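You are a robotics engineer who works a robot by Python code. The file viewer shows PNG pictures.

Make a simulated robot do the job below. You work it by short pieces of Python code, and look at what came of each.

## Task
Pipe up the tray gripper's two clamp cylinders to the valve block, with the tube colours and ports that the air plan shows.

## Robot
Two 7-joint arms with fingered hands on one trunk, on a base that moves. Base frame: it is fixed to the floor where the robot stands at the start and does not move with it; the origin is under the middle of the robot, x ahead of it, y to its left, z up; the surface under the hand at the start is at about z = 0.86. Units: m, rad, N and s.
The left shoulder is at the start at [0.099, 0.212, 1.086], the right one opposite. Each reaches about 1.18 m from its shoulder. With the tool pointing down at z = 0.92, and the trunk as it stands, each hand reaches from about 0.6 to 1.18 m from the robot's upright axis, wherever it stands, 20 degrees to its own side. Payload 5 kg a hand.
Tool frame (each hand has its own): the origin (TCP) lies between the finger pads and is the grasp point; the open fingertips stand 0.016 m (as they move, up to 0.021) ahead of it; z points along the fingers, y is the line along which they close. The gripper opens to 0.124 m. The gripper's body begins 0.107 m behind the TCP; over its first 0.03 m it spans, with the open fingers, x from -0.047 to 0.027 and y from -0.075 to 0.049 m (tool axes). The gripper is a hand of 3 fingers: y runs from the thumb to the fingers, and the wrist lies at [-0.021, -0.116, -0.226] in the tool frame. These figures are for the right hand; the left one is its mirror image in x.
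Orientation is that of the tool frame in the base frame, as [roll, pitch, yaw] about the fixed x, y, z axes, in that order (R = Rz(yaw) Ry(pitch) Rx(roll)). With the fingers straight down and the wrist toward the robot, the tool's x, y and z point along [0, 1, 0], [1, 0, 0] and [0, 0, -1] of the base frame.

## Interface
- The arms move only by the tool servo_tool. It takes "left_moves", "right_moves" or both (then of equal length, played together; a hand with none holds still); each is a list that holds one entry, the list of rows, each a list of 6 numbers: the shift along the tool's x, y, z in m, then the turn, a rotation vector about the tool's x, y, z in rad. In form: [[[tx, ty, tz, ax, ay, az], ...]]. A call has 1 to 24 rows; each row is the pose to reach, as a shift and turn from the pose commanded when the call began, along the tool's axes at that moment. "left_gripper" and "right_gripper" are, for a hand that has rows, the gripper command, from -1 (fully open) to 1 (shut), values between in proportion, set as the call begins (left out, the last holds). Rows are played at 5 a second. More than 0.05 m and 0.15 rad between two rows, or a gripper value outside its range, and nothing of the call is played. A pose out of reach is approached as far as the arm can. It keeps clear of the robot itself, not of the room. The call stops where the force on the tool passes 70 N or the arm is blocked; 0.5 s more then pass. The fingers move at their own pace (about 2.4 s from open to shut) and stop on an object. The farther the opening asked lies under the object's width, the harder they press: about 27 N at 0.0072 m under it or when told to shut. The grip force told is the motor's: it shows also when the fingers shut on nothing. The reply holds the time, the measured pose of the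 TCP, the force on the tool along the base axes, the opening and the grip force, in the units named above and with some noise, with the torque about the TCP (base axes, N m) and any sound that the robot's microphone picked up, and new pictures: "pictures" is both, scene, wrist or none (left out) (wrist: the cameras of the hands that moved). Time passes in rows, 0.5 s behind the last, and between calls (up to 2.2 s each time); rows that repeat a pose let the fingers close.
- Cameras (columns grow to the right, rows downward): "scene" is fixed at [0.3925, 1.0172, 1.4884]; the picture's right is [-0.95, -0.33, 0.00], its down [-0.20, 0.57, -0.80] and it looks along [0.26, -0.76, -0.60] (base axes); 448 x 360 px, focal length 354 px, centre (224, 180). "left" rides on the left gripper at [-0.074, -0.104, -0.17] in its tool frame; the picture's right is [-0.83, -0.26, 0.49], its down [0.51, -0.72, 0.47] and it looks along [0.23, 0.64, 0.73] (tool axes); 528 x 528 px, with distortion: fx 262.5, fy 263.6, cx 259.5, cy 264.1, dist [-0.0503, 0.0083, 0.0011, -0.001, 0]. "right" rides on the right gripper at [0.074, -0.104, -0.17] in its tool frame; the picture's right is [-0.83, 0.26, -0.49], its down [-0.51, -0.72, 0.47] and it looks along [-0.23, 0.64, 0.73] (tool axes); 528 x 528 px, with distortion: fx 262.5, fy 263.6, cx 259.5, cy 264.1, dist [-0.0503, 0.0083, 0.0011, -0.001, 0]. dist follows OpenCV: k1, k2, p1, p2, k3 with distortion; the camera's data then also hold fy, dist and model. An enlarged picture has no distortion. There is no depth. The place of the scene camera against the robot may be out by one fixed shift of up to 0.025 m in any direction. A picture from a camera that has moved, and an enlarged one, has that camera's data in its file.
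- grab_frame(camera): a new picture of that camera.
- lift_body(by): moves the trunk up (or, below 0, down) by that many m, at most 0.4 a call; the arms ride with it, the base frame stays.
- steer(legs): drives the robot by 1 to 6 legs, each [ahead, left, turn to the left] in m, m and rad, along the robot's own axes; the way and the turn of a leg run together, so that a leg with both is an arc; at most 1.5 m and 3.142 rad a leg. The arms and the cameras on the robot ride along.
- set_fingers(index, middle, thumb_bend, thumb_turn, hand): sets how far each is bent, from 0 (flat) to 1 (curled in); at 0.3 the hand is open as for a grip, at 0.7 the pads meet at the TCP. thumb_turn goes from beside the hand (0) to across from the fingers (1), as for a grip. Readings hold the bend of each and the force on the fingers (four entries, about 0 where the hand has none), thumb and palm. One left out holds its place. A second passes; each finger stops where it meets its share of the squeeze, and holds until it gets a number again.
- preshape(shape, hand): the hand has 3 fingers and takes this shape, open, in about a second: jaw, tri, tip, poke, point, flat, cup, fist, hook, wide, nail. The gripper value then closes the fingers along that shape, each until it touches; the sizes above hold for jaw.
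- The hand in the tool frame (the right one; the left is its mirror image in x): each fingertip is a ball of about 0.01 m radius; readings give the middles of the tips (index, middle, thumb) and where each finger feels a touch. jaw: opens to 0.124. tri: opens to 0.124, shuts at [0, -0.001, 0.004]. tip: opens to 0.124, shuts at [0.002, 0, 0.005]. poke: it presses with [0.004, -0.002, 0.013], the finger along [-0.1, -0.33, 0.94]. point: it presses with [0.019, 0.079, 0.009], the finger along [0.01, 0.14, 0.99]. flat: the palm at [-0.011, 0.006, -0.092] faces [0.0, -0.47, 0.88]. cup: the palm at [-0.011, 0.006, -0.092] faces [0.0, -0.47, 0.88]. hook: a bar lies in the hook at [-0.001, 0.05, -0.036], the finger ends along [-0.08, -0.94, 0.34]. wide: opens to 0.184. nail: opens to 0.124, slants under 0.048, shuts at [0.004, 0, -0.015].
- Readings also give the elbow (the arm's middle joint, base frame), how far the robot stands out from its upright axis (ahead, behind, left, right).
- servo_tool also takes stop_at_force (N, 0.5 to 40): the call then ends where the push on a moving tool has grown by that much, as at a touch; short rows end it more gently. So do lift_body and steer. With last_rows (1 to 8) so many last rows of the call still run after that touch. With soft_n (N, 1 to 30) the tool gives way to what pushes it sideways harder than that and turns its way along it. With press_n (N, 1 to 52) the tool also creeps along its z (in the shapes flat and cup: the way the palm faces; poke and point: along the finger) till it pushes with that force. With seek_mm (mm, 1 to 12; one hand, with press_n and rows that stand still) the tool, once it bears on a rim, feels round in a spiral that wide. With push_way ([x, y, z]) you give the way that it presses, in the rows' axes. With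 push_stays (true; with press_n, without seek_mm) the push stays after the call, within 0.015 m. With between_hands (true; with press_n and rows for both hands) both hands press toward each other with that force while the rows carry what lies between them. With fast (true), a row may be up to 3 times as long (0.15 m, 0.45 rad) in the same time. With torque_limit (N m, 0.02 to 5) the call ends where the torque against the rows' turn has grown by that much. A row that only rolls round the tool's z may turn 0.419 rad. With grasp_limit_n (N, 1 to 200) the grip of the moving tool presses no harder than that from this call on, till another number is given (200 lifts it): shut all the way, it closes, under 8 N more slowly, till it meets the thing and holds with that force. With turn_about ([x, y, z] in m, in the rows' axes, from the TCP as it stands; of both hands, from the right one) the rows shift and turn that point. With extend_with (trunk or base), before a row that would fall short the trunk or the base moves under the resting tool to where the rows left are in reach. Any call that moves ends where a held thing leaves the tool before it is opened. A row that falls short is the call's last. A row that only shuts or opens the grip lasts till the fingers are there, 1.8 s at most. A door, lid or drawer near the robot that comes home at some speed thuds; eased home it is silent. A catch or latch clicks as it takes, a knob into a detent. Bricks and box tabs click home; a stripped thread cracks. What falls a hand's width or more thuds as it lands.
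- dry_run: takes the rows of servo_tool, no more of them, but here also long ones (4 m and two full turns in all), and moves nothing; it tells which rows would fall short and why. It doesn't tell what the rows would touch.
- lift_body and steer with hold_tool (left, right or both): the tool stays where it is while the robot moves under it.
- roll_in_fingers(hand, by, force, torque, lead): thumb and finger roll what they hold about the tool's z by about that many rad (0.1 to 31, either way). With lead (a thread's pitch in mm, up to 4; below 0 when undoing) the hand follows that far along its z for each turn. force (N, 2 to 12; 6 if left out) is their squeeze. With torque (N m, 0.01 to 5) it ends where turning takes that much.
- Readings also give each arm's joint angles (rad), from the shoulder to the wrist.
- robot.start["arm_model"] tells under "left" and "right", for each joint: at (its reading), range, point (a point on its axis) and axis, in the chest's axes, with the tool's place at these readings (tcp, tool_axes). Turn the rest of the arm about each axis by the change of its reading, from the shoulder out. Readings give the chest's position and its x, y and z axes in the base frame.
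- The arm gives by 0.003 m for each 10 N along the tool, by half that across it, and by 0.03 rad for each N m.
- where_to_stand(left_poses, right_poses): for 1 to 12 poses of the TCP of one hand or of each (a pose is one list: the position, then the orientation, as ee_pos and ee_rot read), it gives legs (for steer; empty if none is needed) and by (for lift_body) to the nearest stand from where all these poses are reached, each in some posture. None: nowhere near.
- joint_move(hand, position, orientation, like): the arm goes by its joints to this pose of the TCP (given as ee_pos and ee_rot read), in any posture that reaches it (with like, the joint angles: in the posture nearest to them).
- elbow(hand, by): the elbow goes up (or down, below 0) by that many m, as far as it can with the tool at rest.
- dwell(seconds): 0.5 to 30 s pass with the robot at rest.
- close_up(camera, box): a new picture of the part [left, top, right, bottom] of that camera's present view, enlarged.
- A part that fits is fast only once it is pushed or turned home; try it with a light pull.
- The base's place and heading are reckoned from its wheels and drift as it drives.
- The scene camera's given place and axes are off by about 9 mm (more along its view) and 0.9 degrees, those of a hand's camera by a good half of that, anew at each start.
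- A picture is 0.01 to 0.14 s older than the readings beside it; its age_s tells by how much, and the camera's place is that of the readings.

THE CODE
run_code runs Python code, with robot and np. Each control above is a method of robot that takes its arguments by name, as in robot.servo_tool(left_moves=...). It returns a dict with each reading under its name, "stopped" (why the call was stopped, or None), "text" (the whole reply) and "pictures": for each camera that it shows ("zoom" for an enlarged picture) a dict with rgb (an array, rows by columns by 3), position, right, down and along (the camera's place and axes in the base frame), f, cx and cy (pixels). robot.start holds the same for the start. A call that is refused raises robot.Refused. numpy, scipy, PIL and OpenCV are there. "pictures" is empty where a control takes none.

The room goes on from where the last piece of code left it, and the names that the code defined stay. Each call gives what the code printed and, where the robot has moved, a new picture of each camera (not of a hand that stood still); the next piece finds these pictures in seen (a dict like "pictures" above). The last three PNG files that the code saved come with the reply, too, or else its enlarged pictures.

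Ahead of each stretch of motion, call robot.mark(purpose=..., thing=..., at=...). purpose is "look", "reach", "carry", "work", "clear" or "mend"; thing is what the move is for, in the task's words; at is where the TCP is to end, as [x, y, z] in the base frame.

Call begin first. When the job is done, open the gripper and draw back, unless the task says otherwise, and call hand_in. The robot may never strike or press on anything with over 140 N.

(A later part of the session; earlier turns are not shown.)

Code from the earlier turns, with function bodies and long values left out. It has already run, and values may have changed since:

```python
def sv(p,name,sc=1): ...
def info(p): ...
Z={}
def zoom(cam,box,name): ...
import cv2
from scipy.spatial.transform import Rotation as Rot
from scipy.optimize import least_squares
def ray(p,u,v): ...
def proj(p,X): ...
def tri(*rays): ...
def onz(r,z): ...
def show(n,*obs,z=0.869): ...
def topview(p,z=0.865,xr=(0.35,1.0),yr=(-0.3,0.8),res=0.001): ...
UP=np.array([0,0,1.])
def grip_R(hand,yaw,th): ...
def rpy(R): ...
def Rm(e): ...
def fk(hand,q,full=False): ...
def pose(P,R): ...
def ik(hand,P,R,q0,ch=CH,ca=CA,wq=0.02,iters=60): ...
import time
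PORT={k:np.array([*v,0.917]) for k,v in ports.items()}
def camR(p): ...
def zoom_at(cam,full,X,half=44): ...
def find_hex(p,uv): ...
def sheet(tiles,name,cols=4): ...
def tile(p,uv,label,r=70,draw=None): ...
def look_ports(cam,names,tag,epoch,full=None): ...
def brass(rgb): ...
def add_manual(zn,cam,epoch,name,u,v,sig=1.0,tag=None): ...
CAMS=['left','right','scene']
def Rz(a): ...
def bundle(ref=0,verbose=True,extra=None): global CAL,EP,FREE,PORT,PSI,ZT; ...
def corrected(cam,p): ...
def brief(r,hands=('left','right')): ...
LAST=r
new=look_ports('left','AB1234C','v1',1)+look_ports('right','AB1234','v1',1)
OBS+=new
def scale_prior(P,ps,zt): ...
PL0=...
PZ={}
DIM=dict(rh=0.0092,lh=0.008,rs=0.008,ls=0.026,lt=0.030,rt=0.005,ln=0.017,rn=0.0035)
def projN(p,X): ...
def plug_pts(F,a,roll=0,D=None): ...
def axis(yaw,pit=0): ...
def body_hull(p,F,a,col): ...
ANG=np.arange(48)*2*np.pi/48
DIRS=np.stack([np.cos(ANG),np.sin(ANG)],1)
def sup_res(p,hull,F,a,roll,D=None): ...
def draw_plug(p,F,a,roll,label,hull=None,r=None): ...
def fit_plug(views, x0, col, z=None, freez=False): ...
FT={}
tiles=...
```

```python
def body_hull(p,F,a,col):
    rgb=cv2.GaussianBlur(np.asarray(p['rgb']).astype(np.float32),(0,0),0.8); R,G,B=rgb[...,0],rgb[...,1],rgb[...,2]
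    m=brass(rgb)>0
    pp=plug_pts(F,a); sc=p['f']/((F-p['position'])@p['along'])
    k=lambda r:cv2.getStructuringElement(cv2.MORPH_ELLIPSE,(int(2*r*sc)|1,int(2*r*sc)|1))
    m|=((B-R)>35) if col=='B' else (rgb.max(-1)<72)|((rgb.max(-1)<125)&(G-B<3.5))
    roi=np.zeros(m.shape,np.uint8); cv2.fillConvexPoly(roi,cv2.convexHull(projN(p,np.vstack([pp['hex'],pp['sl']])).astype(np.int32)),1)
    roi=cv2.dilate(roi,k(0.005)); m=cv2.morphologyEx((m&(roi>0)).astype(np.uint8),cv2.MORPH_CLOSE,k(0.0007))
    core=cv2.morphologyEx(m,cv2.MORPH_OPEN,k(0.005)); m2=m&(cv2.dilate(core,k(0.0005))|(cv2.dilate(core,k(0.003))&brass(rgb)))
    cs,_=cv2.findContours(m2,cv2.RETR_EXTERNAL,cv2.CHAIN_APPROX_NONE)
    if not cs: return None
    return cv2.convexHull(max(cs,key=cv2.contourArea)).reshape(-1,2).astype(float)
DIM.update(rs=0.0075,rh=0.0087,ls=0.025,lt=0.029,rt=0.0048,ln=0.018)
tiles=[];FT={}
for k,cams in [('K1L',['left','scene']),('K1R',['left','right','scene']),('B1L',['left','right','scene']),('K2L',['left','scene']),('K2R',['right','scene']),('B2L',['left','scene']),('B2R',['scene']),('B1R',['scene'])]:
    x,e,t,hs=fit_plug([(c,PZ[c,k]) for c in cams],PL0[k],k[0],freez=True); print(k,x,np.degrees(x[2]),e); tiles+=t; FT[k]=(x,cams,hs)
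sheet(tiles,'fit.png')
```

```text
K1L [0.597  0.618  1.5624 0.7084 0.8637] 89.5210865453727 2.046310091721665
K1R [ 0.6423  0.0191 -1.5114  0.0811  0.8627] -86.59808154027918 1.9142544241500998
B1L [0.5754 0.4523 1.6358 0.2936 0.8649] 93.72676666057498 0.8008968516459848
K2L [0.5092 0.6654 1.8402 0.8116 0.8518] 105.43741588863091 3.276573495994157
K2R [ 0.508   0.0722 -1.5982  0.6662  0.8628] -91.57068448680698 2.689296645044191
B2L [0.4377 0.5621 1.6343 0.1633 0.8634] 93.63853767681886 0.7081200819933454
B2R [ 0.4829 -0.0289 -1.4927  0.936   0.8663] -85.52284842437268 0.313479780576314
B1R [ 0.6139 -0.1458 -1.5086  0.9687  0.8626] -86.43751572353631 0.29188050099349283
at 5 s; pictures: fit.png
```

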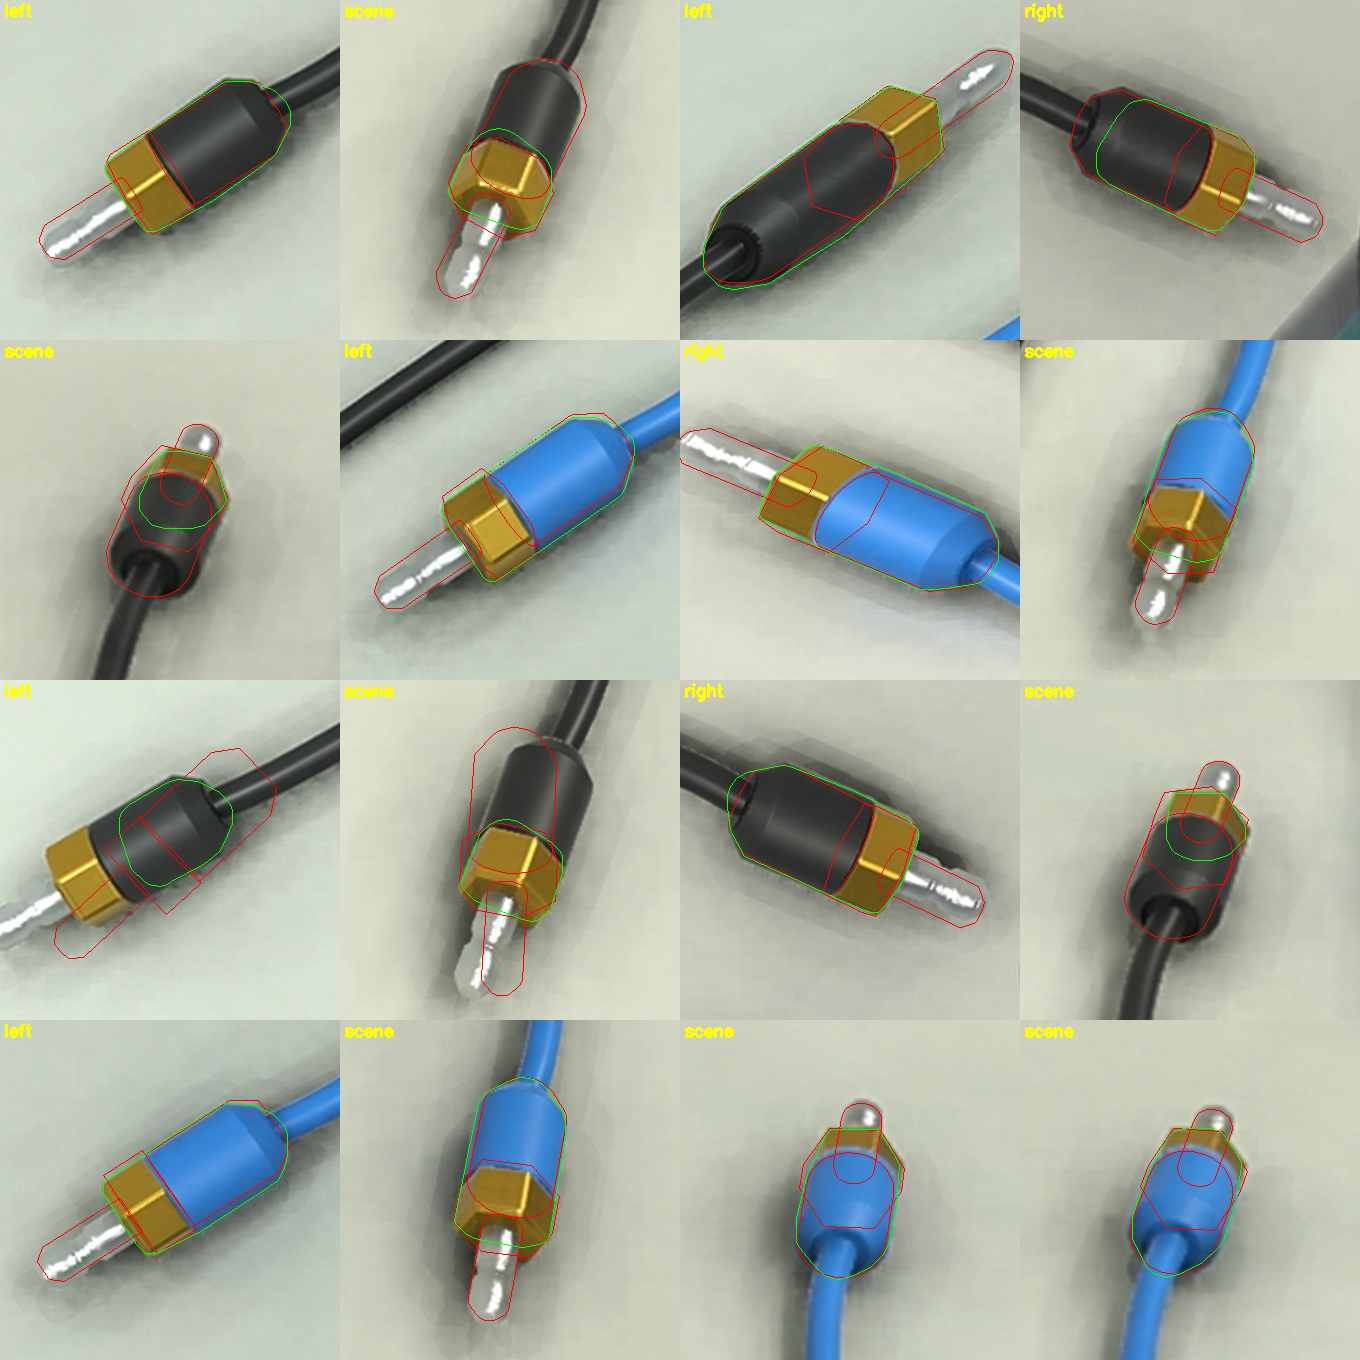

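```python
from scipy.spatial.transform import Slerp
from scipy.interpolate import PchipInterpolator
TH=np.radians(35)
PINCH={'right':np.array([0.001,0,0.006]),'left':np.array([-0.001,0,0.006])}
def cur(h): return np.array(LAST[h+'_ee_pos'],float),Rm(LAST[h+'_ee_rot'])
def tool_for(h,Ppinch,yaw,th=None):
    R=grip_R(h,yaw,TH if th is None else th); return np.array(Ppinch,float)-R@PINCH[h],R
def rel(h,P,R):
    P0,R0=cur(h); return [float(v) for v in np.r_[R0.T@(P-P0),Rot.from_matrix(R0.T@R).as_rotvec()]]
def path_fn(h,wps,ts=None):
    P0,R0=cur(h); Ps=np.array([P0]+[w[0] for w in wps]); Rs=Rot.from_matrix([R0]+[w[1] for w in wps])
    if ts is None:
        d=np.linalg.norm(np.diff(Ps,axis=0),axis=1)+0.25*(Rs[:-1].inv()*Rs[1:]).magnitude()+1e-6; ts=np.cumsum(d)/d.sum()
    ts=np.r_[0,ts]; rv=(Rs[0].inv()*Rs).as_rotvec()
    fp=PchipInterpolator(ts,Ps); fr=PchipInterpolator(ts,rv)
    return lambda u:(fp(u),R0@Rot.from_rotvec(fr(u)).as_matrix())
def make_rows(wp,ts=None,vmax=0.04,wmax=0.125,nmin=2):
    fs={h:path_fn(h,w,ts) for h,w in wp.items()}
    for n in range(nmin,25):
        t=np.arange(1,n+1)/n; u=0.45*t+0.55*(0.5-0.5*np.cos(np.pi*t)); rows={h:np.array([rel(h,*f(min(x,1.0))) for x in u]) for h,f in fs.items()}; ok=True
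        for h,r in rows.items():
            r0=np.vstack([np.zeros(6),r]); Rs=Rot.from_rotvec(r0[:,3:])
            lim=(vmax,wmax) if n<24 else (0.0495,0.148)
            if np.linalg.norm(np.diff(r0[:,:3],axis=0),axis=1).max()>lim[0] or (Rs[:-1].inv()*Rs[1:]).magnitude().max()>lim[1]: ok=False
        if ok: return {h+'_moves':[r.tolist()] for h,r in rows.items()}
    raise ValueError('too long')
def do(r):
    global LAST
    LAST=r; brief(r); return r
def go(wp,ts=None,vmax=0.04,wmax=0.125,nmin=2,hold=0,**kw):
    rows=make_rows(wp,ts,vmax,wmax,nmin)
    for k in rows: rows[k][0]+= [rows[k][0][-1]]*min(hold,24-len(rows[k][0]))
    r=do(robot.servo_tool(**rows,**kw))
    for h,w in wp.items():
        P,R=cur(h); print('  err',h,np.round((P-w[-1][0])*1000,1),np.round(Rot.from_matrix(R@w[-1][1].T).as_rotvec()*1000,1),'rows',len(rows[h+'_moves'][0]))
    return r
def gval(w): return float(1-2*w/0.124)
PLUG={'K1L':[0.5970,0.6180],'K1R':[0.6423,0.0191],'B1L':[0.5754,0.4523],'B1R':[0.6139,-0.1458],'K2L':[0.5085,0.672],'K2R':[0.508,0.0722],'B2L':[0.4377,0.5621],'B2R':[0.4829,-0.0289]}
PLUG={k:np.r_[v,PSI+(np.pi/2 if k[2]=='L' else -np.pi/2)] for k,v in PLUG.items()}
SG=0.016
def pick_pose(h,k,z):
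    x,y,a=PLUG[k]; return tool_for(h,np.r_[x,y,z]-axis(a)*SG,a)
def port_pose(h,n,back): return tool_for(h,PORT[n]-axis(PSI)*(SG+back)+UP*0.003,PSI)
for h,k,n in [('left','K1L','4'),('right','K1R','D')]:
    rows=[rel(h,*pick_pose(h,k,0.93)),rel(h,*pick_pose(h,k,0.87)),rel(h,*port_pose(h,n,0.1)),rel(h,*port_pose(h,n,0.0))]
    print(robot.dry_run(**{h+'_moves':[rows]})['text'])
```

```text
every row is in reach
left fingertips at the last pose, as now bent (base frame): [[0.794, 0.108, 0.915], [0.765, 0.177, 0.973], [0.784, 0.246, 0.917]]
every row is in reach
right fingertips at the last pose, as now bent (base frame): [[0.8, 0.003, 0.916], [0.781, -0.07, 0.972], [0.807, -0.136, 0.917]]
at 5 s; pictures: scene
```

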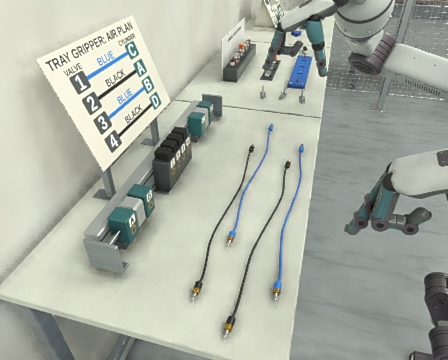

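```python
wl=pick_pose('left','K1L',0.93); wr=pick_pose('right','K1R',0.93)
robot.mark(purpose='reach',thing='black tube (for 4 to D)',at=[float(v) for v in pick_pose('left','K1L',0.87)[0]])
r=go({'left':[wl],'right':[wr]},left_gripper=gval(0.034),right_gripper=gval(0.034))
print(r['left_fingertips'],r['right_fingertips'],r['left_elbow'],r['right_elbow'],r['chest position'])
```

```text
t 7.7 stopped None
  left [0.5991, 0.5977, 0.933] [-3.141, -0.612, 1.632] F [0.4, -0.6, -0.1] T [-0.02, -0.05, -0.01] w 0.0323 gf 0.1 ff [0.0, 0.0, 0.1, 0.0, 0.0, 0.0] q [-0.162, 2.363, 0.572, 1.855, 1.065, -1.148, 0.986]
  right [0.6412, 0.0359, 0.9344] [3.139, 0.608, 1.63] F [-0.8, 0.2, -0.2] T [0.01, -0.01, 0.02] w 0.0334 gf 0.0 ff [0.1, 0.0, 0.0, 0.0, 0.0, 0.0] q [2.323, 0.543, -1.649, 1.721, 0.831, -1.693, 0.862]
  > left joints allow a turn about the tool's z of: [2.618, -1.396]
  > right joints allow a turn about the tool's z of: [1.92, -2.793]
  err left [ 0.9 -1.7 -2.5] [ 1.1  0.6 -1. ] rows 13
  err right [ 0.1 -1.8 -1.1] [ 3.  -1.9 -1.9] rows 13
[[-0.001, 0.0266, 0.0055], [0.0128, -0.0044, -0.0569], [0.0002, -0.0278, 0.0042]] [[0.0014, 0.0268, 0.0051], [-0.0131, -0.0039, -0.0571], [-0.0002, -0.0273, 0.0033]] [0.1625, 0.7085, 1.3188] [0.3125, -0.2545, 1.1408] [-0.1266, 0.1738, 1.1033]
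at 8 s; pictures: scene, right, left
```

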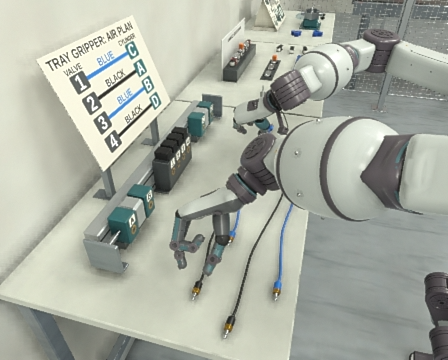

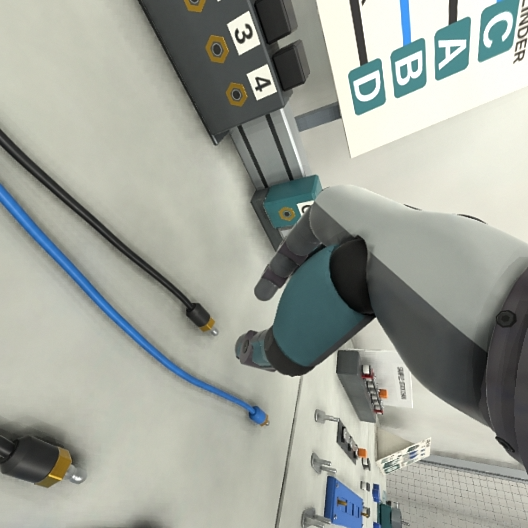

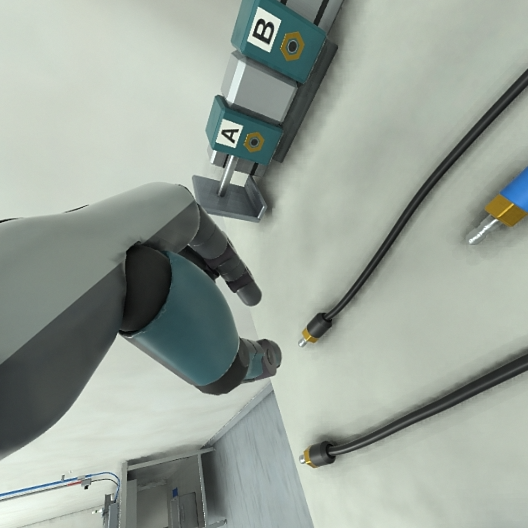

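```python
OBS+=look_ports('left','AB','v2',1)+look_ports('right','34C','v2',1)
bundle(ref=1)
tiles=[]
for cam,ks in [('left',['K1L','K2L','B1L']),('right',['K1R','K2R','B1R'])]:
    full=Z['v2'+cam]
    for k in ks:
        X=np.r_[PLUG[k][:2],ZT]-axis(PLUG[k][2])*0.006; p=zoom_at(cam,corrected(cam,full),X,half=44 if k not in('K2R','B1L') else 60)
        PZ['v2',k]=p; tiles.append(draw_plug(corrected(cam,p),np.r_[PLUG[k][:2],ZT],axis(PLUG[k][2]),0,cam+k))
sheet(tiles,'fit.png',3)
```

```text
left [-0.0005 -0.0012  0.0054 -0.0051 -0.0009  0.0048]
right [-0.     -0.0002 -0.0089  0.0025  0.0023 -0.0053]
scene [ 0.0011 -0.0026 -0.0033  0.0007 -0.0052 -0.0056]
psi 3.777806693941578 line [ 0.7991  0.2386  0.914   0.0659  0.2993  0.2095  0.0399 -0.0001 -0.
  0.0003  0.0001  0.8684] sd [0.0031 0.0012 0.0012 0.0035 0.0005 0.0003 0.0001 0.0003 0.0002 0.0003
 0.0002 0.0016]
ep {1: array([0., 0., 0.]), 0: array([-0.0054,  0.0036, -0.0042])}
A [0.7793 0.5376 0.914 ]
B [0.7852 0.4478 0.914 ]
1 [0.7952 0.2983 0.914 ]
2 [0.7978 0.2585 0.914 ]
3 [0.8004 0.2187 0.914 ]
4 [0.8031 0.1789 0.914 ]
C [0.8128 0.0297 0.914 ]
D [ 0.8187 -0.0598  0.914 ]
rms 0.29112469496587656 worst [('v0', 'right', 'K1Rt', array([0.3, 1.5])), ('v0', 'left', 'K1Rt', array([-1.1, -0.5])), ('v1', 'left', 'B', array([ 0.6, -0.1])), ('v0', 'left', 'D', array([ 0.5, -0.2]))]
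view errors {('v0', 'left'): array([-0.2,  0.1,  0.1, -0.5,  0.2, -0.1]), ('v0', 'right'): array([ 0.1, -0.1,  0.1, -0.5, -1. , -0.3]), ('v1', 'left'): array([ 0.1, -0.1, -0.1,  0.1,  0.6,  0.1]), ('v1', 'right'): array([-0.1,  0.1, -0. ,  0.6,  0.6,  0.3]), ('v2', 'left'): array([ 0.1,  0. ,  0. ,  0.6, -0.3, -0.3]), ('v2', 'right'): array([-0.1,  0.1, -0. , -0.4,  0.3,  0.2])}
at 8 s; pictures: ports_left.png, ports_right.png, fit.png
```

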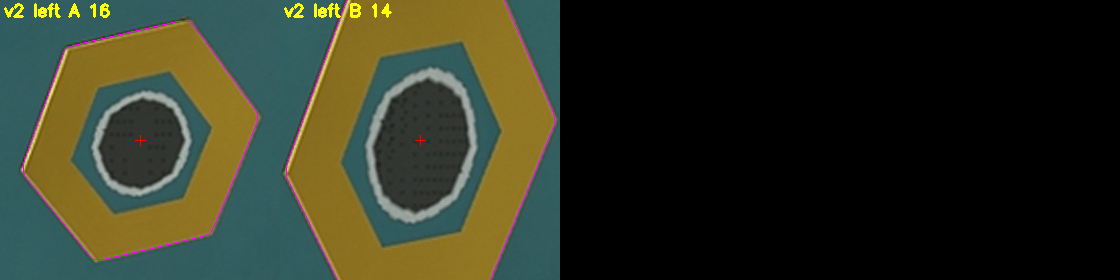

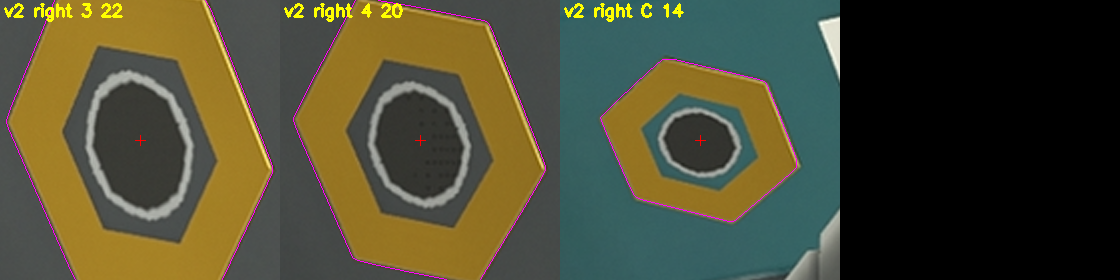

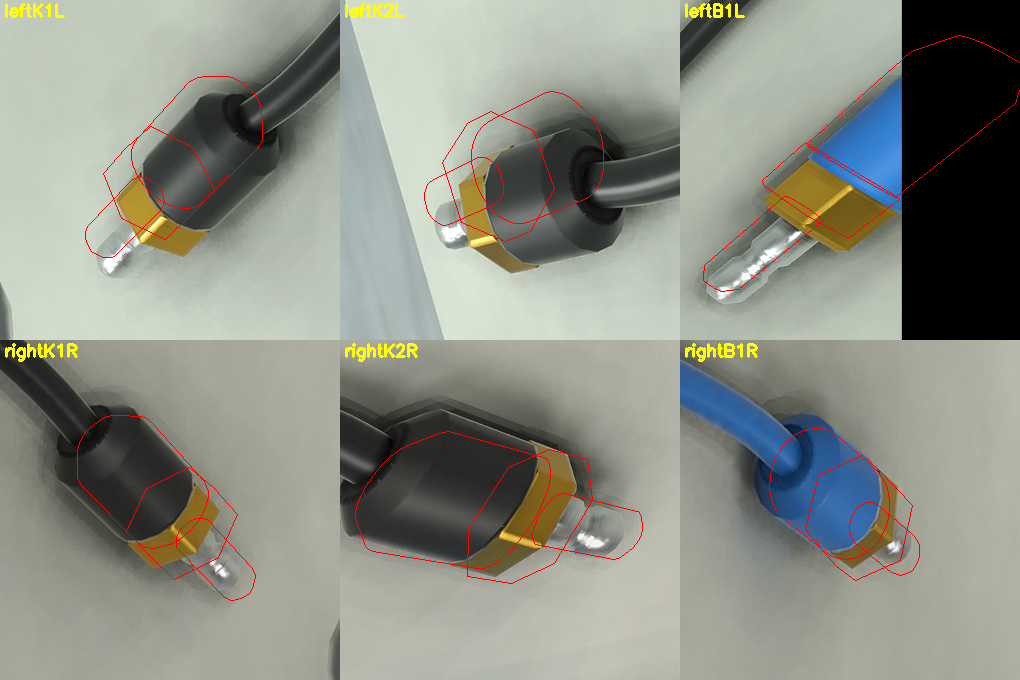

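```python
def render_plug(p,F,a,roll,box,k):
    pp=plug_pts(F,a,roll); n=box[2]
    def m(P):
        im=np.zeros((n*3,n*3),np.uint8); uv=((projN(p,P)-box[:2])*k+0.5)*3-0.5
        cv2.fillConvexPoly(im,cv2.convexHull(np.round(uv*16).astype(np.int32)),255,cv2.LINE_AA,4); return cv2.resize(im,(n,n),interpolation=cv2.INTER_AREA)/255.
    H,S_,N=m(pp['hex']),m(pp['sl']),m(pp['nip']); s=(p['position']-F)@a
    if s>0: return H*(1-N),S_*(1-H)*(1-N)
    if s<-DIM['lh']: return H*(1-S_),S_
    return H,S_*(1-H)
def fit_plug2(views,x0,col,free=(0,1,3),ignore=None,label=''):
    # x=(x,y,yaw,roll,z,pitch)
    x=np.array(x0,float); ps=[corrected(c,p) for c,p in views]; n=96; dat=[]
    for i,p in enumerate(ps):
        F=np.r_[x[:2],x[4]]; a=axis(x[2],x[5]); sc=p['f']/((F-p['position'])@p['along']); k=n/(0.06*sc); c=projN(p,F-a*0.01)-0.03*sc
        M=np.array([[k,0,-k*c[0]],[0,k,-k*c[1]]]); rgb=cv2.GaussianBlur(np.asarray(p['rgb']).astype(np.float32),(0,0),0.7)
        w=lambda m:cv2.warpAffine(cv2.GaussianBlur(m.astype(np.float32),(0,0),max(0.3,0.4/k)),M,(n,n))
        sl=((rgb[...,2]-rgb[...,0])>35) if col=='B' else (rgb.max(-1)<88)&(brass(rgb)==0)
        dat.append((w(brass(rgb)),w(sl),w(np.ones(rgb.shape[:2])),[c[0],c[1],n],k))
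    free=list(free)
    def f(v,sg):
        y=x.copy(); y[free]=v; out=[]
        for p,(B,S_,V,box,k) in zip(ps,dat):
            h,s_=render_plug(p,np.r_[y[:2],y[4]],axis(y[2],y[5]),y[3],box,k)
            out+=[cv2.GaussianBlur(h*V-B,(0,0),sg)[::2,::2].ravel(),(0.6 if col=='B' else 0.35)*cv2.GaussianBlur(s_*V-S_,(0,0),sg)[::2,::2].ravel()]
        return np.concatenate(out)
    st=np.array([2e-4,2e-4,0.01,0.04,2e-4,0.01])[free]
    def gn(v,sg,it):
        for _ in range(it):
            r=f(v,sg); J=np.stack([(f(v+st*e,sg)-f(v-st*e,sg))/2 for e in np.eye(len(v))],1)
            v=v-st*np.clip(np.linalg.solve(J.T@J+1e-3*np.eye(len(v)),J.T@r),-12,12)
        return v,(f(v,sg)**2).sum()
    v,_=gn(x[free],4,4); x[free]=v; best=None
    for r0 in (0,0.35,0.7):
        y=x.copy(); y[3]=r0; v,c=gn(y[free],1.3,4)
        if best is None or c<best[1]: best=(v,c)
    x[free]=best[0]
    return x,best[1],[draw_plug(p,np.r_[x[:2],x[4]],axis(x[2],x[5]),x[3],c+' '+label) for p,(c,_) in zip(ps,views)]
t0=time.time(); tiles=[]
for k,vs in [('K1L',[('left',PZ['v2','K1L']),('left',PZ['left','K1L']),('scene',PZ['scene','K1L'])]),('K1R',[('right',PZ['v2','K1R']),('right',PZ['right','K1R']),('left',PZ['left','K1R'])]),('K2R',[('right',PZ['v2','K2R']),('right',PZ['right','K2R']),('scene',PZ['scene','K2R'])]),('K2L',[('left',PZ['v2','K2L']),('left',PZ['left','K2L']),('scene',PZ['scene','K2L'])])]:
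    x,c,t=fit_plug2(vs,[*PLUG[k][:3],0,ZT,0],k[0],free=(0,1,2,3,4),label=k); print(k,x,np.degrees(x[2]),c); tiles+=t; FT[k]=x
sheet(tiles,'fit.png',3); print(time.time()-t0)
```

```text
K1L [0.5943 0.6181 1.6122 0.9056 0.8674 0.    ] 92.37318537537892 37.22229183804587
K1R [ 0.6421  0.0218 -1.4644  1.1714  0.8663  0.    ] -83.90502591473779 31.183006451293622
K2R [ 0.5078  0.0744 -1.5728  0.6973  0.866   0.    ] -90.11217872518257 34.840110153588924
K2L [0.5048 0.6726 1.5593 0.3655 0.8675 0.    ] 89.33993297393098 41.8083309755217
4.738814353942871
at 8 s; pictures: fit.png
```

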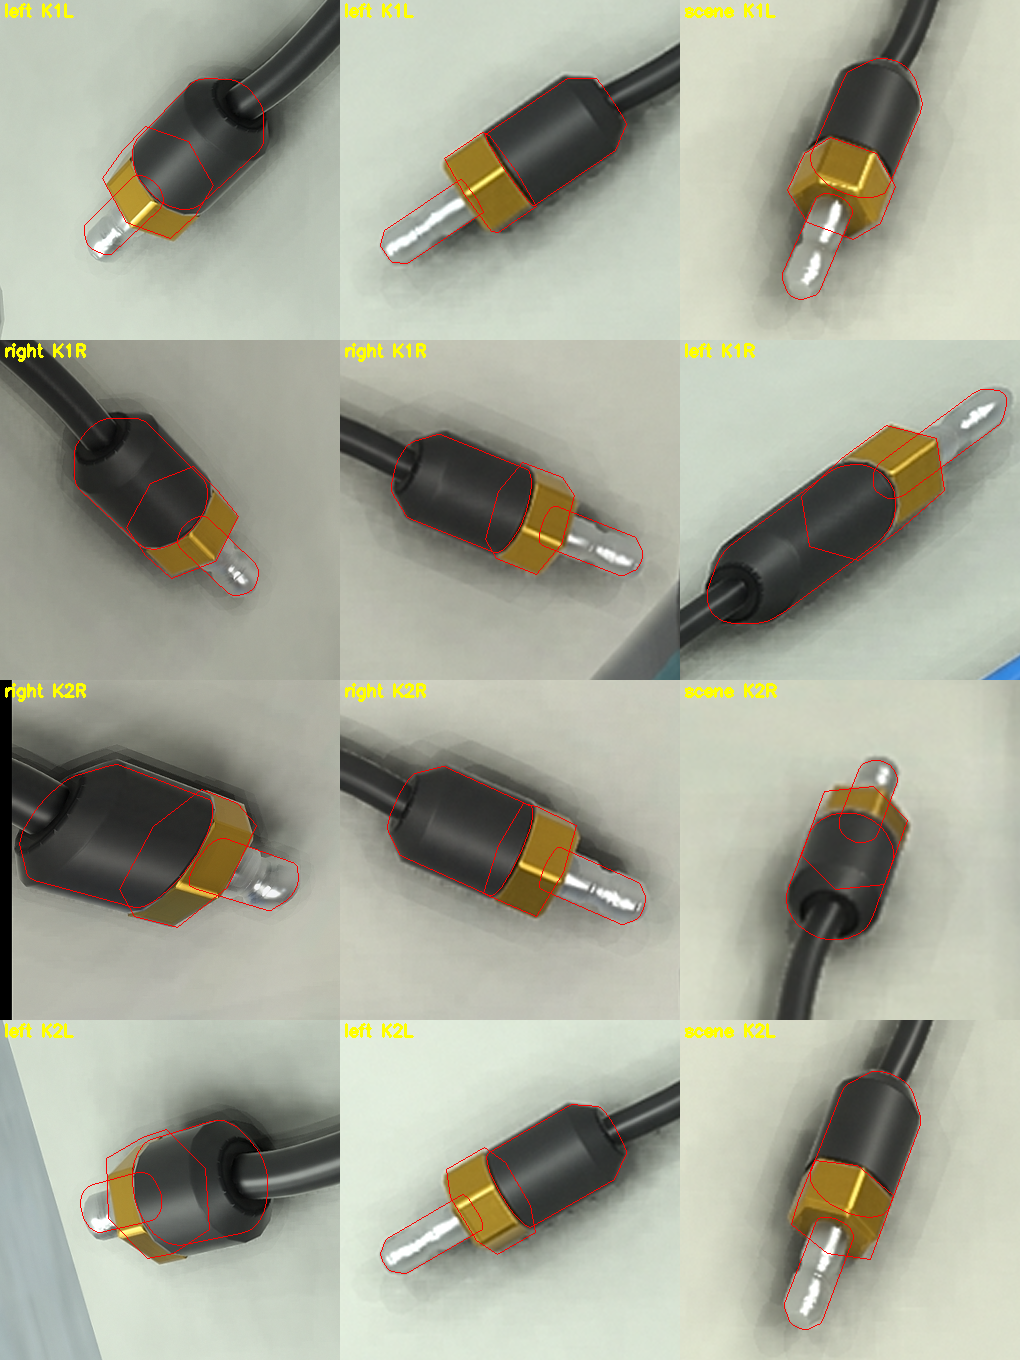

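```python
def add_plug_obs(k,x,views):
    for cam,tag,p in views:
        y,c,_=fit_plug2([(cam,p)],x,k[0],free=(0,1,3)); uv=projN(corrected(cam,p),np.r_[y[:2],y[4]]-axis(y[2],y[5])*0.006)
        OBS.append(dict(cam=cam,tag=tag,epoch=1,name=k+'r',C=camR(p),o=np.array(p['position']),xy=np.array([(uv[0]+0.5-p['cx'])/p['f'],(uv[1]+0.5-p['cy'])/p['f']]),sig=2.5))
OBS=[o for o in OBS if not o['name'].endswith('t')]
for k,vs in [('K1L',[('left','v2',PZ['v2','K1L']),('left','v1',PZ['left','K1L']),('scene','v1',PZ['scene','K1L'])]),('K1R',[('right','v2',PZ['v2','K1R']),('right','v1',PZ['right','K1R']),('left','v1',PZ['left','K1R']),('scene','v1',PZ['scene','K1R'])]),('K2R',[('right','v2',PZ['v2','K2R']),('right','v1',PZ['right','K2R']),('scene','v1',PZ['scene','K2R'])]),('K2L',[('left','v2',PZ['v2','K2L']),('left','v1',PZ['left','K2L']),('scene','v1',PZ['scene','K2L'])])]:
    add_plug_obs(k,FT[k],vs)
bundle(ref=1); print(FREE)
tiles=[]
for k,vs in [('K1L',[('left',PZ['v2','K1L']),('left',PZ['left','K1L']),('scene',PZ['scene','K1L'])]),('K1R',[('right',PZ['v2','K1R']),('right',PZ['right','K1R']),('left',PZ['left','K1R'])]),('B1L',[('right',PZ['right','B1L']),('left',PZ['left','B1L']),('scene',PZ['scene','B1L'])]),('B1R',[('right',PZ['v2','B1R']),('scene',PZ['scene','B1R'])]),('K2R',[('right',PZ['v2','K2R']),('right',PZ['right','K2R']),('scene',PZ['scene','K2R'])]),('K2L',[('left',PZ['v2','K2L']),('left',PZ['left','K2L']),('scene',PZ['scene','K2L'])]),('B2L',[('left',PZ['left','B2L']),('scene',PZ['scene','B2L'])]),('B2R',[('right',PZ['right','B2R']),('scene',PZ['scene','B2R'])])]:
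    x,c,t=fit_plug2(vs,[*PLUG[k][:3],0,ZT,0],k[0],free=(0,1,2,3,4),label=k); print(k,x,np.degrees(x[2]),c); tiles+=t; FT[k]=x; PLUG[k]=x[:3].copy()
```

```text
left [-0.0006 -0.0024  0.0054 -0.0056 -0.0006  0.0051]
right [ 0.0005  0.0008 -0.0083  0.0043  0.0023 -0.0046]
scene [ 0.0022 -0.0042 -0.0041 -0.0004 -0.0063 -0.0054]
psi 3.7585057505762562 line [ 0.7995  0.2379  0.9142  0.0656  0.2993  0.2095  0.0399 -0.0001  0.
  0.0003  0.0002  0.8673] sd [0.0031 0.0012 0.0012 0.0031 0.0005 0.0003 0.0001 0.0003 0.0002 0.0003
 0.0002 0.0014]
ep {1: array([0., 0., 0.]), 0: array([-0.0056,  0.0035, -0.0043])}
A [0.7798 0.5369 0.9142]
B [0.7857 0.4471 0.9142]
1 [0.7956 0.2976 0.9142]
2 [0.7982 0.2578 0.9142]
3 [0.8008 0.218  0.9142]
4 [0.8035 0.1782 0.9142]
C [0.8131 0.029  0.9142]
D [ 0.819  -0.0604  0.9142]
rms 0.18206506240949402 worst [('v1', 'left', 'B', array([ 0.6, -0.1])), ('v1', 'scene', 'K2Rr', array([-0.4, -0.2])), ('v1', 'right', 'K2Rr', array([ 0.2, -0.4])), ('v1', 'left', '1', array([ 0.1, -0.4]))]
view errors {('v0', 'left'): array([-0.2,  0.1,  0.1, -0.3,  0.3, -0. ]), ('v0', 'right'): array([ 0.1, -0.1,  0.1, -0.1, -1.3, -0.5]), ('v1', 'left'): array([ 0.1, -0.1, -0.1, -0.1,  0.7,  0.1]), ('v1', 'right'): array([-0. ,  0. , -0.1,  0.3,  0.7,  0.2]), ('v2', 'left'): array([ 0.2,  0. ,  0. ,  0.7, -0.4, -0.4]), ('v2', 'right'): array([-0.2,  0.1, -0. , -0.4,  0.5,  0.2])}
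{'K1Lr': array([0.5948, 0.6114, 0.8674]), 'K1Rr': array([0.6409, 0.0281, 0.8672]), 'K2Lr': array([0.505 , 0.666 , 0.8676]), 'K2Rr': array([0.5081, 0.0803, 0.867 ])}
K1L [0.5946 0.6174 1.6228 0.9198 0.8676 0.    ] 92.98183631764769 35.49760901994526
K1R [ 0.6421  0.0217 -1.4676  0.1381  0.867   0.    ] -84.08464167033812 30.28639237111533
B1L [0.5748 0.4533 1.6269 0.2126 0.8676 0.    ] 93.21614688864123 58.686462044928945
B1R [ 0.6135 -0.1386 -1.4923 -0.2235  0.8698  0.    ] -85.50022994746602 61.678653193193945
K2R [ 0.5082  0.074  -1.5739  0.7035  0.8666  0.    ] -90.17582254829222 34.87094898561971
K2L [0.505  0.672  1.5725 0.3106 0.8676 0.    ] 90.0990883338193 38.466389531093924
B2L [0.4364 0.5629 1.6434 0.026  0.8682 0.    ] 94.15957623573452 40.423420450930436
B2R [ 0.4843 -0.0341 -1.5037  0.5862  0.8671  0.    ] -86.15361306184958 79.55364992320628
at 8 s; pictures: none, as the robot has not moved
```

```python
PINCH={'right':np.array([0.001,0,0.0045]),'left':np.array([-0.001,0,0.0045])}
robot.mark(purpose='reach',thing='black tube (for 4 to D)',at=[float(v) for v in pick_pose('left','K1L',0.87)[0]])
r=go({'left':[pick_pose('left','K1L',0.878)],'right':[pick_pose('right','K1R',0.878)]},vmax=0.018)
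r=go({'left':[pick_pose('left','K1L',0.8685)],'right':[pick_pose('right','K1R',0.8685)]},vmax=0.002,stop_at_force=2.5)
def tips(h):
    P,R=cur(h); return np.array([P+R@np.array(t) for t in LAST[h+'_fingertips']])
print(tips('left'),tips('right'))
```

```text
t 8.9 stopped None
  left [0.5949, 0.6012, 0.8846] [3.139, -0.615, 1.623] F [0.0, 0.2, -0.1] T [0.05, -0.01, 0.02] w 0.0323 gf 0.1 ff [0.1, 0.0, 0.0, 0.1, 0.1, 0.0] q [-0.234, 2.358, 0.552, 1.869, 0.974, -1.121, 1.065]
  right [0.6415, 0.0402, 0.8821] [-3.138, 0.61, 1.679] F [-0.2, -0.3, 0.9] T [0.01, 0.0, 0.0] w 0.0334 gf 0.0 ff [0.1, 0.1, 0.0, 0.0, 0.0, 0.0] q [2.262, 0.546, -1.682, 1.737, 0.771, -1.637, 0.88]
  > left joints allow a turn about the tool's z of: [2.618, -1.396]
  > right joints allow a turn about the tool's z of: [2.094, -2.967]
  err left [-0.6  1.5  2.3] [ 4.2 -1.9 -1.3] rows 4
  err right [ 1.2  0.8 -0.2] [0.5 3.  2.9] rows 4
t 10.9 stopped stopped in row 8 (left hand): the force on the tool changed by as much as was asked; the commanded pose now lies on the row's line, as far along as the tool got
  left [0.5972, 0.6008, 0.8771] [3.138, -0.611, 1.626] F [-1.0, -0.1, 0.1] T [0.03, 0.03, 0.02] w 0.0341 gf 0.0 ff [0.4, 0.0, 0.0, 0.0, 0.0, 0.0] q [-0.25, 2.363, 0.553, 1.866, 0.963, -1.117, 1.079]
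  right [0.6389, 0.0413, 0.877] [-3.139, 0.61, 1.678] F [0.7, 0.3, 1.4] T [-0.01, -0.04, -0.01] w 0.03 gf 0.0 ff [1.0, 0.0, 0.1, 0.0, 0.0, 0.1] q [2.253, 0.548, -1.684, 1.74, 0.763, -1.635, 0.887]
  > left joints allow a turn about the tool's z of: [2.618, -1.396]
  > right joints allow a turn about the tool's z of: [2.094, -3.142]
  > stopped in row 8 (left hand): the force on the tool changed by as much as was asked; the commanded pose now lies on the row's line, as far along as the tool got
  err left [1.7 1.1 4.3] [ 0.3 -2.9  1.1] rows 8
  err right [-1.4  1.9  4.2] [0.6 2.2 2.5] rows 8
[[0.6241 0.6034 0.872 ]
 [0.5938 0.5784 0.931 ]
 [0.5693 0.6019 0.8737]] [[0.6659 0.0411 0.8712]
 [0.6328 0.0628 0.9313]
 [0.612  0.0364 0.8745]]
at 11 s; pictures: scene, right, left
```

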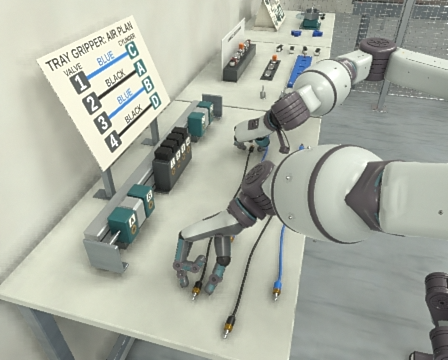

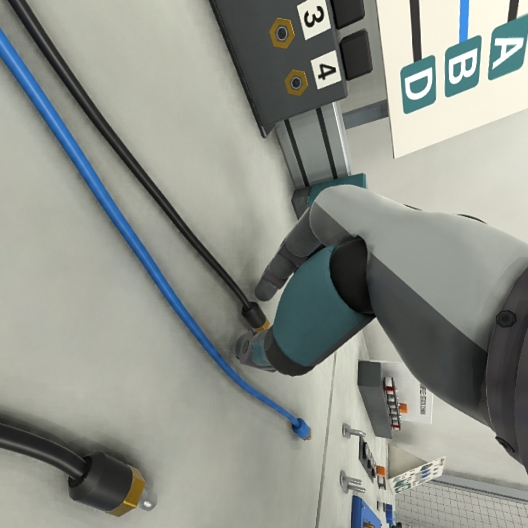

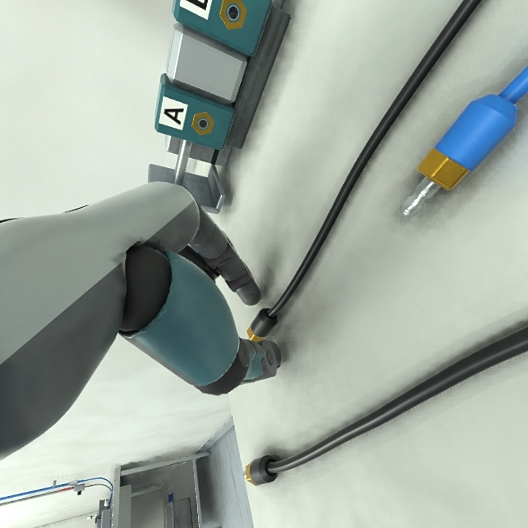

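```python
p=zoom('scene',[165,250,245,315],'a')
p=zoom('left',[215,270,315,390],'b')
p=zoom('right',[210,270,310,380],'c')
for i in range(3):
    for h in ['left','right']:
        g=robot.grab_frame(camera=h); p=g['pictures'][h]
        print(h,p['position'],p['along'],{k:v for k,v in g.items() if k.endswith('ee_pos')})
print(g['text'])
for h in ['left','right']:
    P,Rt=fk(h,LAST[h+'_joint angles']); ca=np.array(LAST['chest axes']).T; print(np.array(LAST['chest position'])+ca@P,LAST[h+'_ee_pos'])
```

```text
left [0.5003 0.4367 0.9729] [ 0.6089  0.6441 -0.463 ] {}
right [0.5183 0.1867 0.9744] [ 0.7    -0.5385 -0.4691] {}
left [0.5003 0.4367 0.9729] [ 0.6089  0.6441 -0.463 ] {}
right [0.5183 0.1867 0.9744] [ 0.7    -0.5385 -0.4691] {}
left [0.5003 0.4367 0.9729] [ 0.6089  0.6441 -0.463 ] {}
right [0.5183 0.1867 0.9744] [ 0.7    -0.5385 -0.4691] {}
taken
[0.5973 0.5986 0.8762] [0.5972, 0.6008, 0.8771]
[0.6395 0.0393 0.8771] [0.6389, 0.0413, 0.877]
at 11 s; pictures: a.png, b.png, c.png
```

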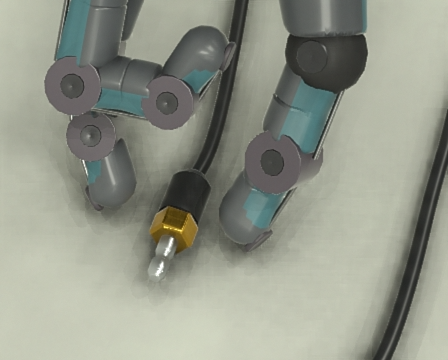

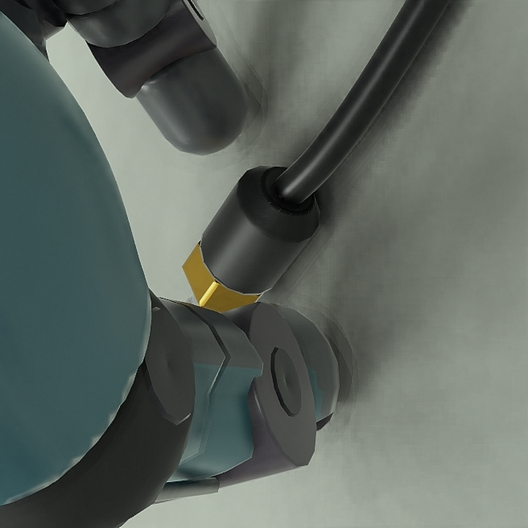

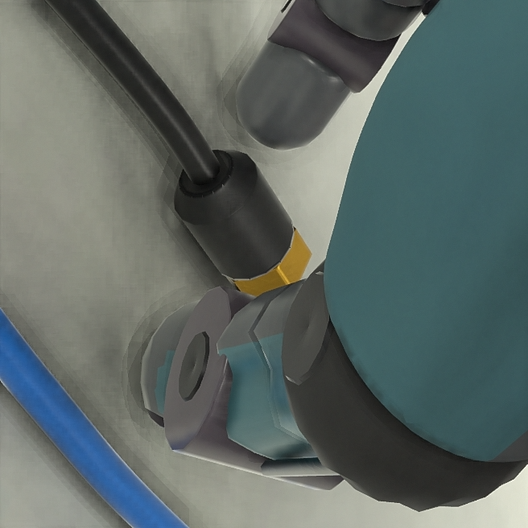

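```python
OFF={'left':np.array([-0.074,-0.104,-0.17]),'right':np.array([0.074,-0.104,-0.17])}
hist={'left':[(Z['0left'],[0.4794,0.435,1.1382],[-3.14,0.001,1.571]),(Z['v1left'],[0.2684,0.6106,1.1384],[-3.14,0.001,1.573]),(Z['v2left'],[0.5991,0.5977,0.933],[-3.141,-0.612,1.632]),(Z['b'],[0.5972,0.6008,0.8771],[3.138,-0.611,1.626])],
'right':[(Z['0right'],[0.7261,-0.031,1.1912],[3.141,0,1.568]),(Z['v1right'],[0.5177,0.1442,1.1909],[3.141,0,1.57]),(Z['v2right'],[0.6412,0.0359,0.9344],[3.139,0.608,1.63]),(Z['c'],[0.6389,0.0413,0.877],[-3.139,0.61,1.678])]}
MOUNT={}
for h in hist:
    rv=[];ts=[]
    for p,P,e in hist[h]:
        R=Rm(e); rv.append(Rot.from_matrix(R.T@camR(p)).as_rotvec())
    Rc=Rot.from_rotvec(np.array(rv)).mean().as_matrix(); print(h,np.array(rv))
    for p,P,e in hist[h]:
        R=camR(p)@Rc.T; ts.append(R.T@(p['position']-np.array(P)))
    print(np.array(ts)); MOUNT[h]=(Rc,np.mean(ts,0))
```

```text
left [[-0.5577 -0.8535 -2.5157]
 [-0.5564 -0.855  -2.5136]
 [-0.5553 -0.8512 -2.5175]
 [-0.5577 -0.8516 -2.5154]]
[[-0.0731 -0.1057 -0.1687]
 [-0.0737 -0.1029 -0.1695]
 [-0.0743 -0.1042 -0.17  ]
 [-0.0747 -0.1053 -0.1698]]
right [[-0.5535  0.8488  2.5159]
 [-0.5542  0.8523  2.517 ]
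 [-0.5527  0.8524  2.5171]
 [-0.5539  0.8516  2.5172]]
[[ 0.0734 -0.1049 -0.1693]
 [ 0.0716 -0.1032 -0.1716]
 [ 0.0728 -0.104  -0.1712]
 [ 0.0732 -0.1048 -0.1698]]
at 11 s; pictures: none, as the robot has not moved
```

```python
def mount_update():
    ts=[];rs=[]
    for h in hist:
        Mx=np.diag([-1,1,1.]) if h=='left' else np.eye(3)
        for p,P,e in hist[h]: rs.append(Mx@Rm(e).T@camR(p)@Mx)
    Rc=Rot.from_matrix(np.array(rs)).mean().as_matrix()
    for h in hist:
        Mx=np.diag([-1,1,1.]) if h=='left' else np.eye(3)
        for p,P,e in hist[h]: ts.append(Mx@(camR(p)@(Mx@Rc@Mx).T).T@(p['position']-np.array(P)))
    for h in hist:
        Mx=np.diag([-1,1,1.]) if h=='left' else np.eye(3); MOUNT[h]=(Mx@Rc@Mx,Mx@np.mean(ts,0))
mount_update(); print(MOUNT['right'])
CUR={}
def tool_of(h,p):
    R=camR(p)@MOUNT[h][0].T; return np.array(p['position'])-R@MOUNT[h][1],R
FULL={}
def refresh(log=True):
    for h in ['left','right']:
        p=robot.grab_frame(camera=h)['pictures'][h]; FULL[h]=p; CUR[h]=tool_of(h,p)
        if log: hist[h].append(({k:v for k,v in p.items() if k!='rgb'},LAST[h+'_ee_pos'],LAST[h+'_ee_rot']))
def cur(h): return CUR[h][0].copy(),CUR[h][1].copy()
def brief(r,hands=('left','right')):
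    print('t',r.get('time_s'),'stopped',r['stopped'])
    for h in hands:
        print(' ',h,np.round(CUR[h][0],4),'F',r[h+'_ft_force'],'T',r[h+'_ft_torque'],'w',r[h+'_grip_width'],'gf',r[h+'_gripper_force'],'ff',r.get(h+'_finger forces'),'q',np.round(r.get(h+'_joint angles'),2))
    known=('left_','right_','time_s','trunk','robot x','stands out','chest','left joints allow','right joints allow')
    for ln in r['text'].split('\n'):
        if ln.strip() and not ln.startswith(known) and ln!=r['stopped']: print('  >',ln)
def do(r):
    global LAST
    LAST=r; refresh(); brief(r); return r
refresh(False)
print(tips('left'),tips('right'))
ROLL=np.radians(3)
def pick_pose(h,k,z,roll=None):
    x,y,a=PLUG[k]; R=grip_R(h,a,TH)@np.eye(3); ax=axis(a)
    roll=ROLL if roll is None else roll
    Rr_=Rot.from_rotvec(ax*roll).as_matrix()
    if (Rr_@R[:,1])[2]<0: Rr_=Rr_.T     # finger side up, thumb side down
    R=Rr_@R; return np.r_[x,y,z]-ax*SG-R@PINCH[h],R
for h in CUR: P,R=cur(h); print(h,'pinch',P+R@PINCH[h])
```

```text
(array([[-0.83  , -0.5072, -0.232 ],
       [ 0.2619, -0.7217,  0.6408],
       [-0.4925,  0.4711,  0.7318]]), array([ 0.0733, -0.1044, -0.17  ]))
[[0.6234 0.6025 0.8713]
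 [0.5931 0.5774 0.9303]
 [0.5686 0.6009 0.873 ]] [[0.6654 0.0409 0.8708]
 [0.6323 0.0625 0.931 ]
 [0.6115 0.0362 0.8741]]
left pinch [0.5964 0.6016 0.8721]
right pinch [0.6386 0.0394 0.8724]
at 11 s; pictures: none, as the robot has not moved
```

```python
ZP=0.8713
r=go({'left':[pick_pose('left','K1L',ZP)],'right':[pick_pose('right','K1R',ZP)]},hold=5,left_gripper=1.0,right_gripper=1.0)
print(tips('left'),tips('right'),r['left_fingertips'],r['right_fingertips'])
p=zoom('scene',[165,250,245,315],'a')
p=zoom('left',[215,270,315,390],'b')
p=zoom('right',[210,270,310,380],'c')
```

```text
t 12.8 stopped None
  left [0.5949 0.5996 0.8776] F [1.2, 1.1, 4.7] T [-0.01, -0.07, 0.04] w 0.0099 gf 26.9 ff [24.9, 0.0, 0.1, 0.0, 19.5, 0.0] q [-0.25  2.34  0.55  1.89  0.9  -1.12  1.14]
  right [0.6408 0.0371 0.8776] F [0.9, 0.3, 2.1] T [-0.02, -0.05, 0.01] w 0.0083 gf 26.9 ff [26.2, 0.0, 0.1, 0.0, 24.4, 0.0] q [ 2.25  0.56 -1.69  1.77  0.7  -1.63  0.92]
  err left [-0.4 -0.1  2. ] [-6.7 -2.4  3.8] rows 7
  err right [ 0.7 -2.2  2.1] [-3.3 -4.3  1.8] rows 7
[[0.6095 0.5994 0.8709]
 [0.5877 0.5726 0.9387]
 [0.5811 0.6028 0.8757]] [[0.6519 0.0379 0.8723]
 [0.6295 0.0644 0.9413]
 [0.6245 0.0316 0.8757]] [[-0.0051, 0.0142, 0.0055], [0.0131, -0.0054, -0.0657], [0.0026, -0.0137, 0.0032]] [[0.0031, 0.0108, 0.0051], [-0.0138, -0.0047, -0.0686], [-0.0025, -0.0168, 0.003]]
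at 13 s; pictures: scene, right, left, a.png, b.png, c.png
```

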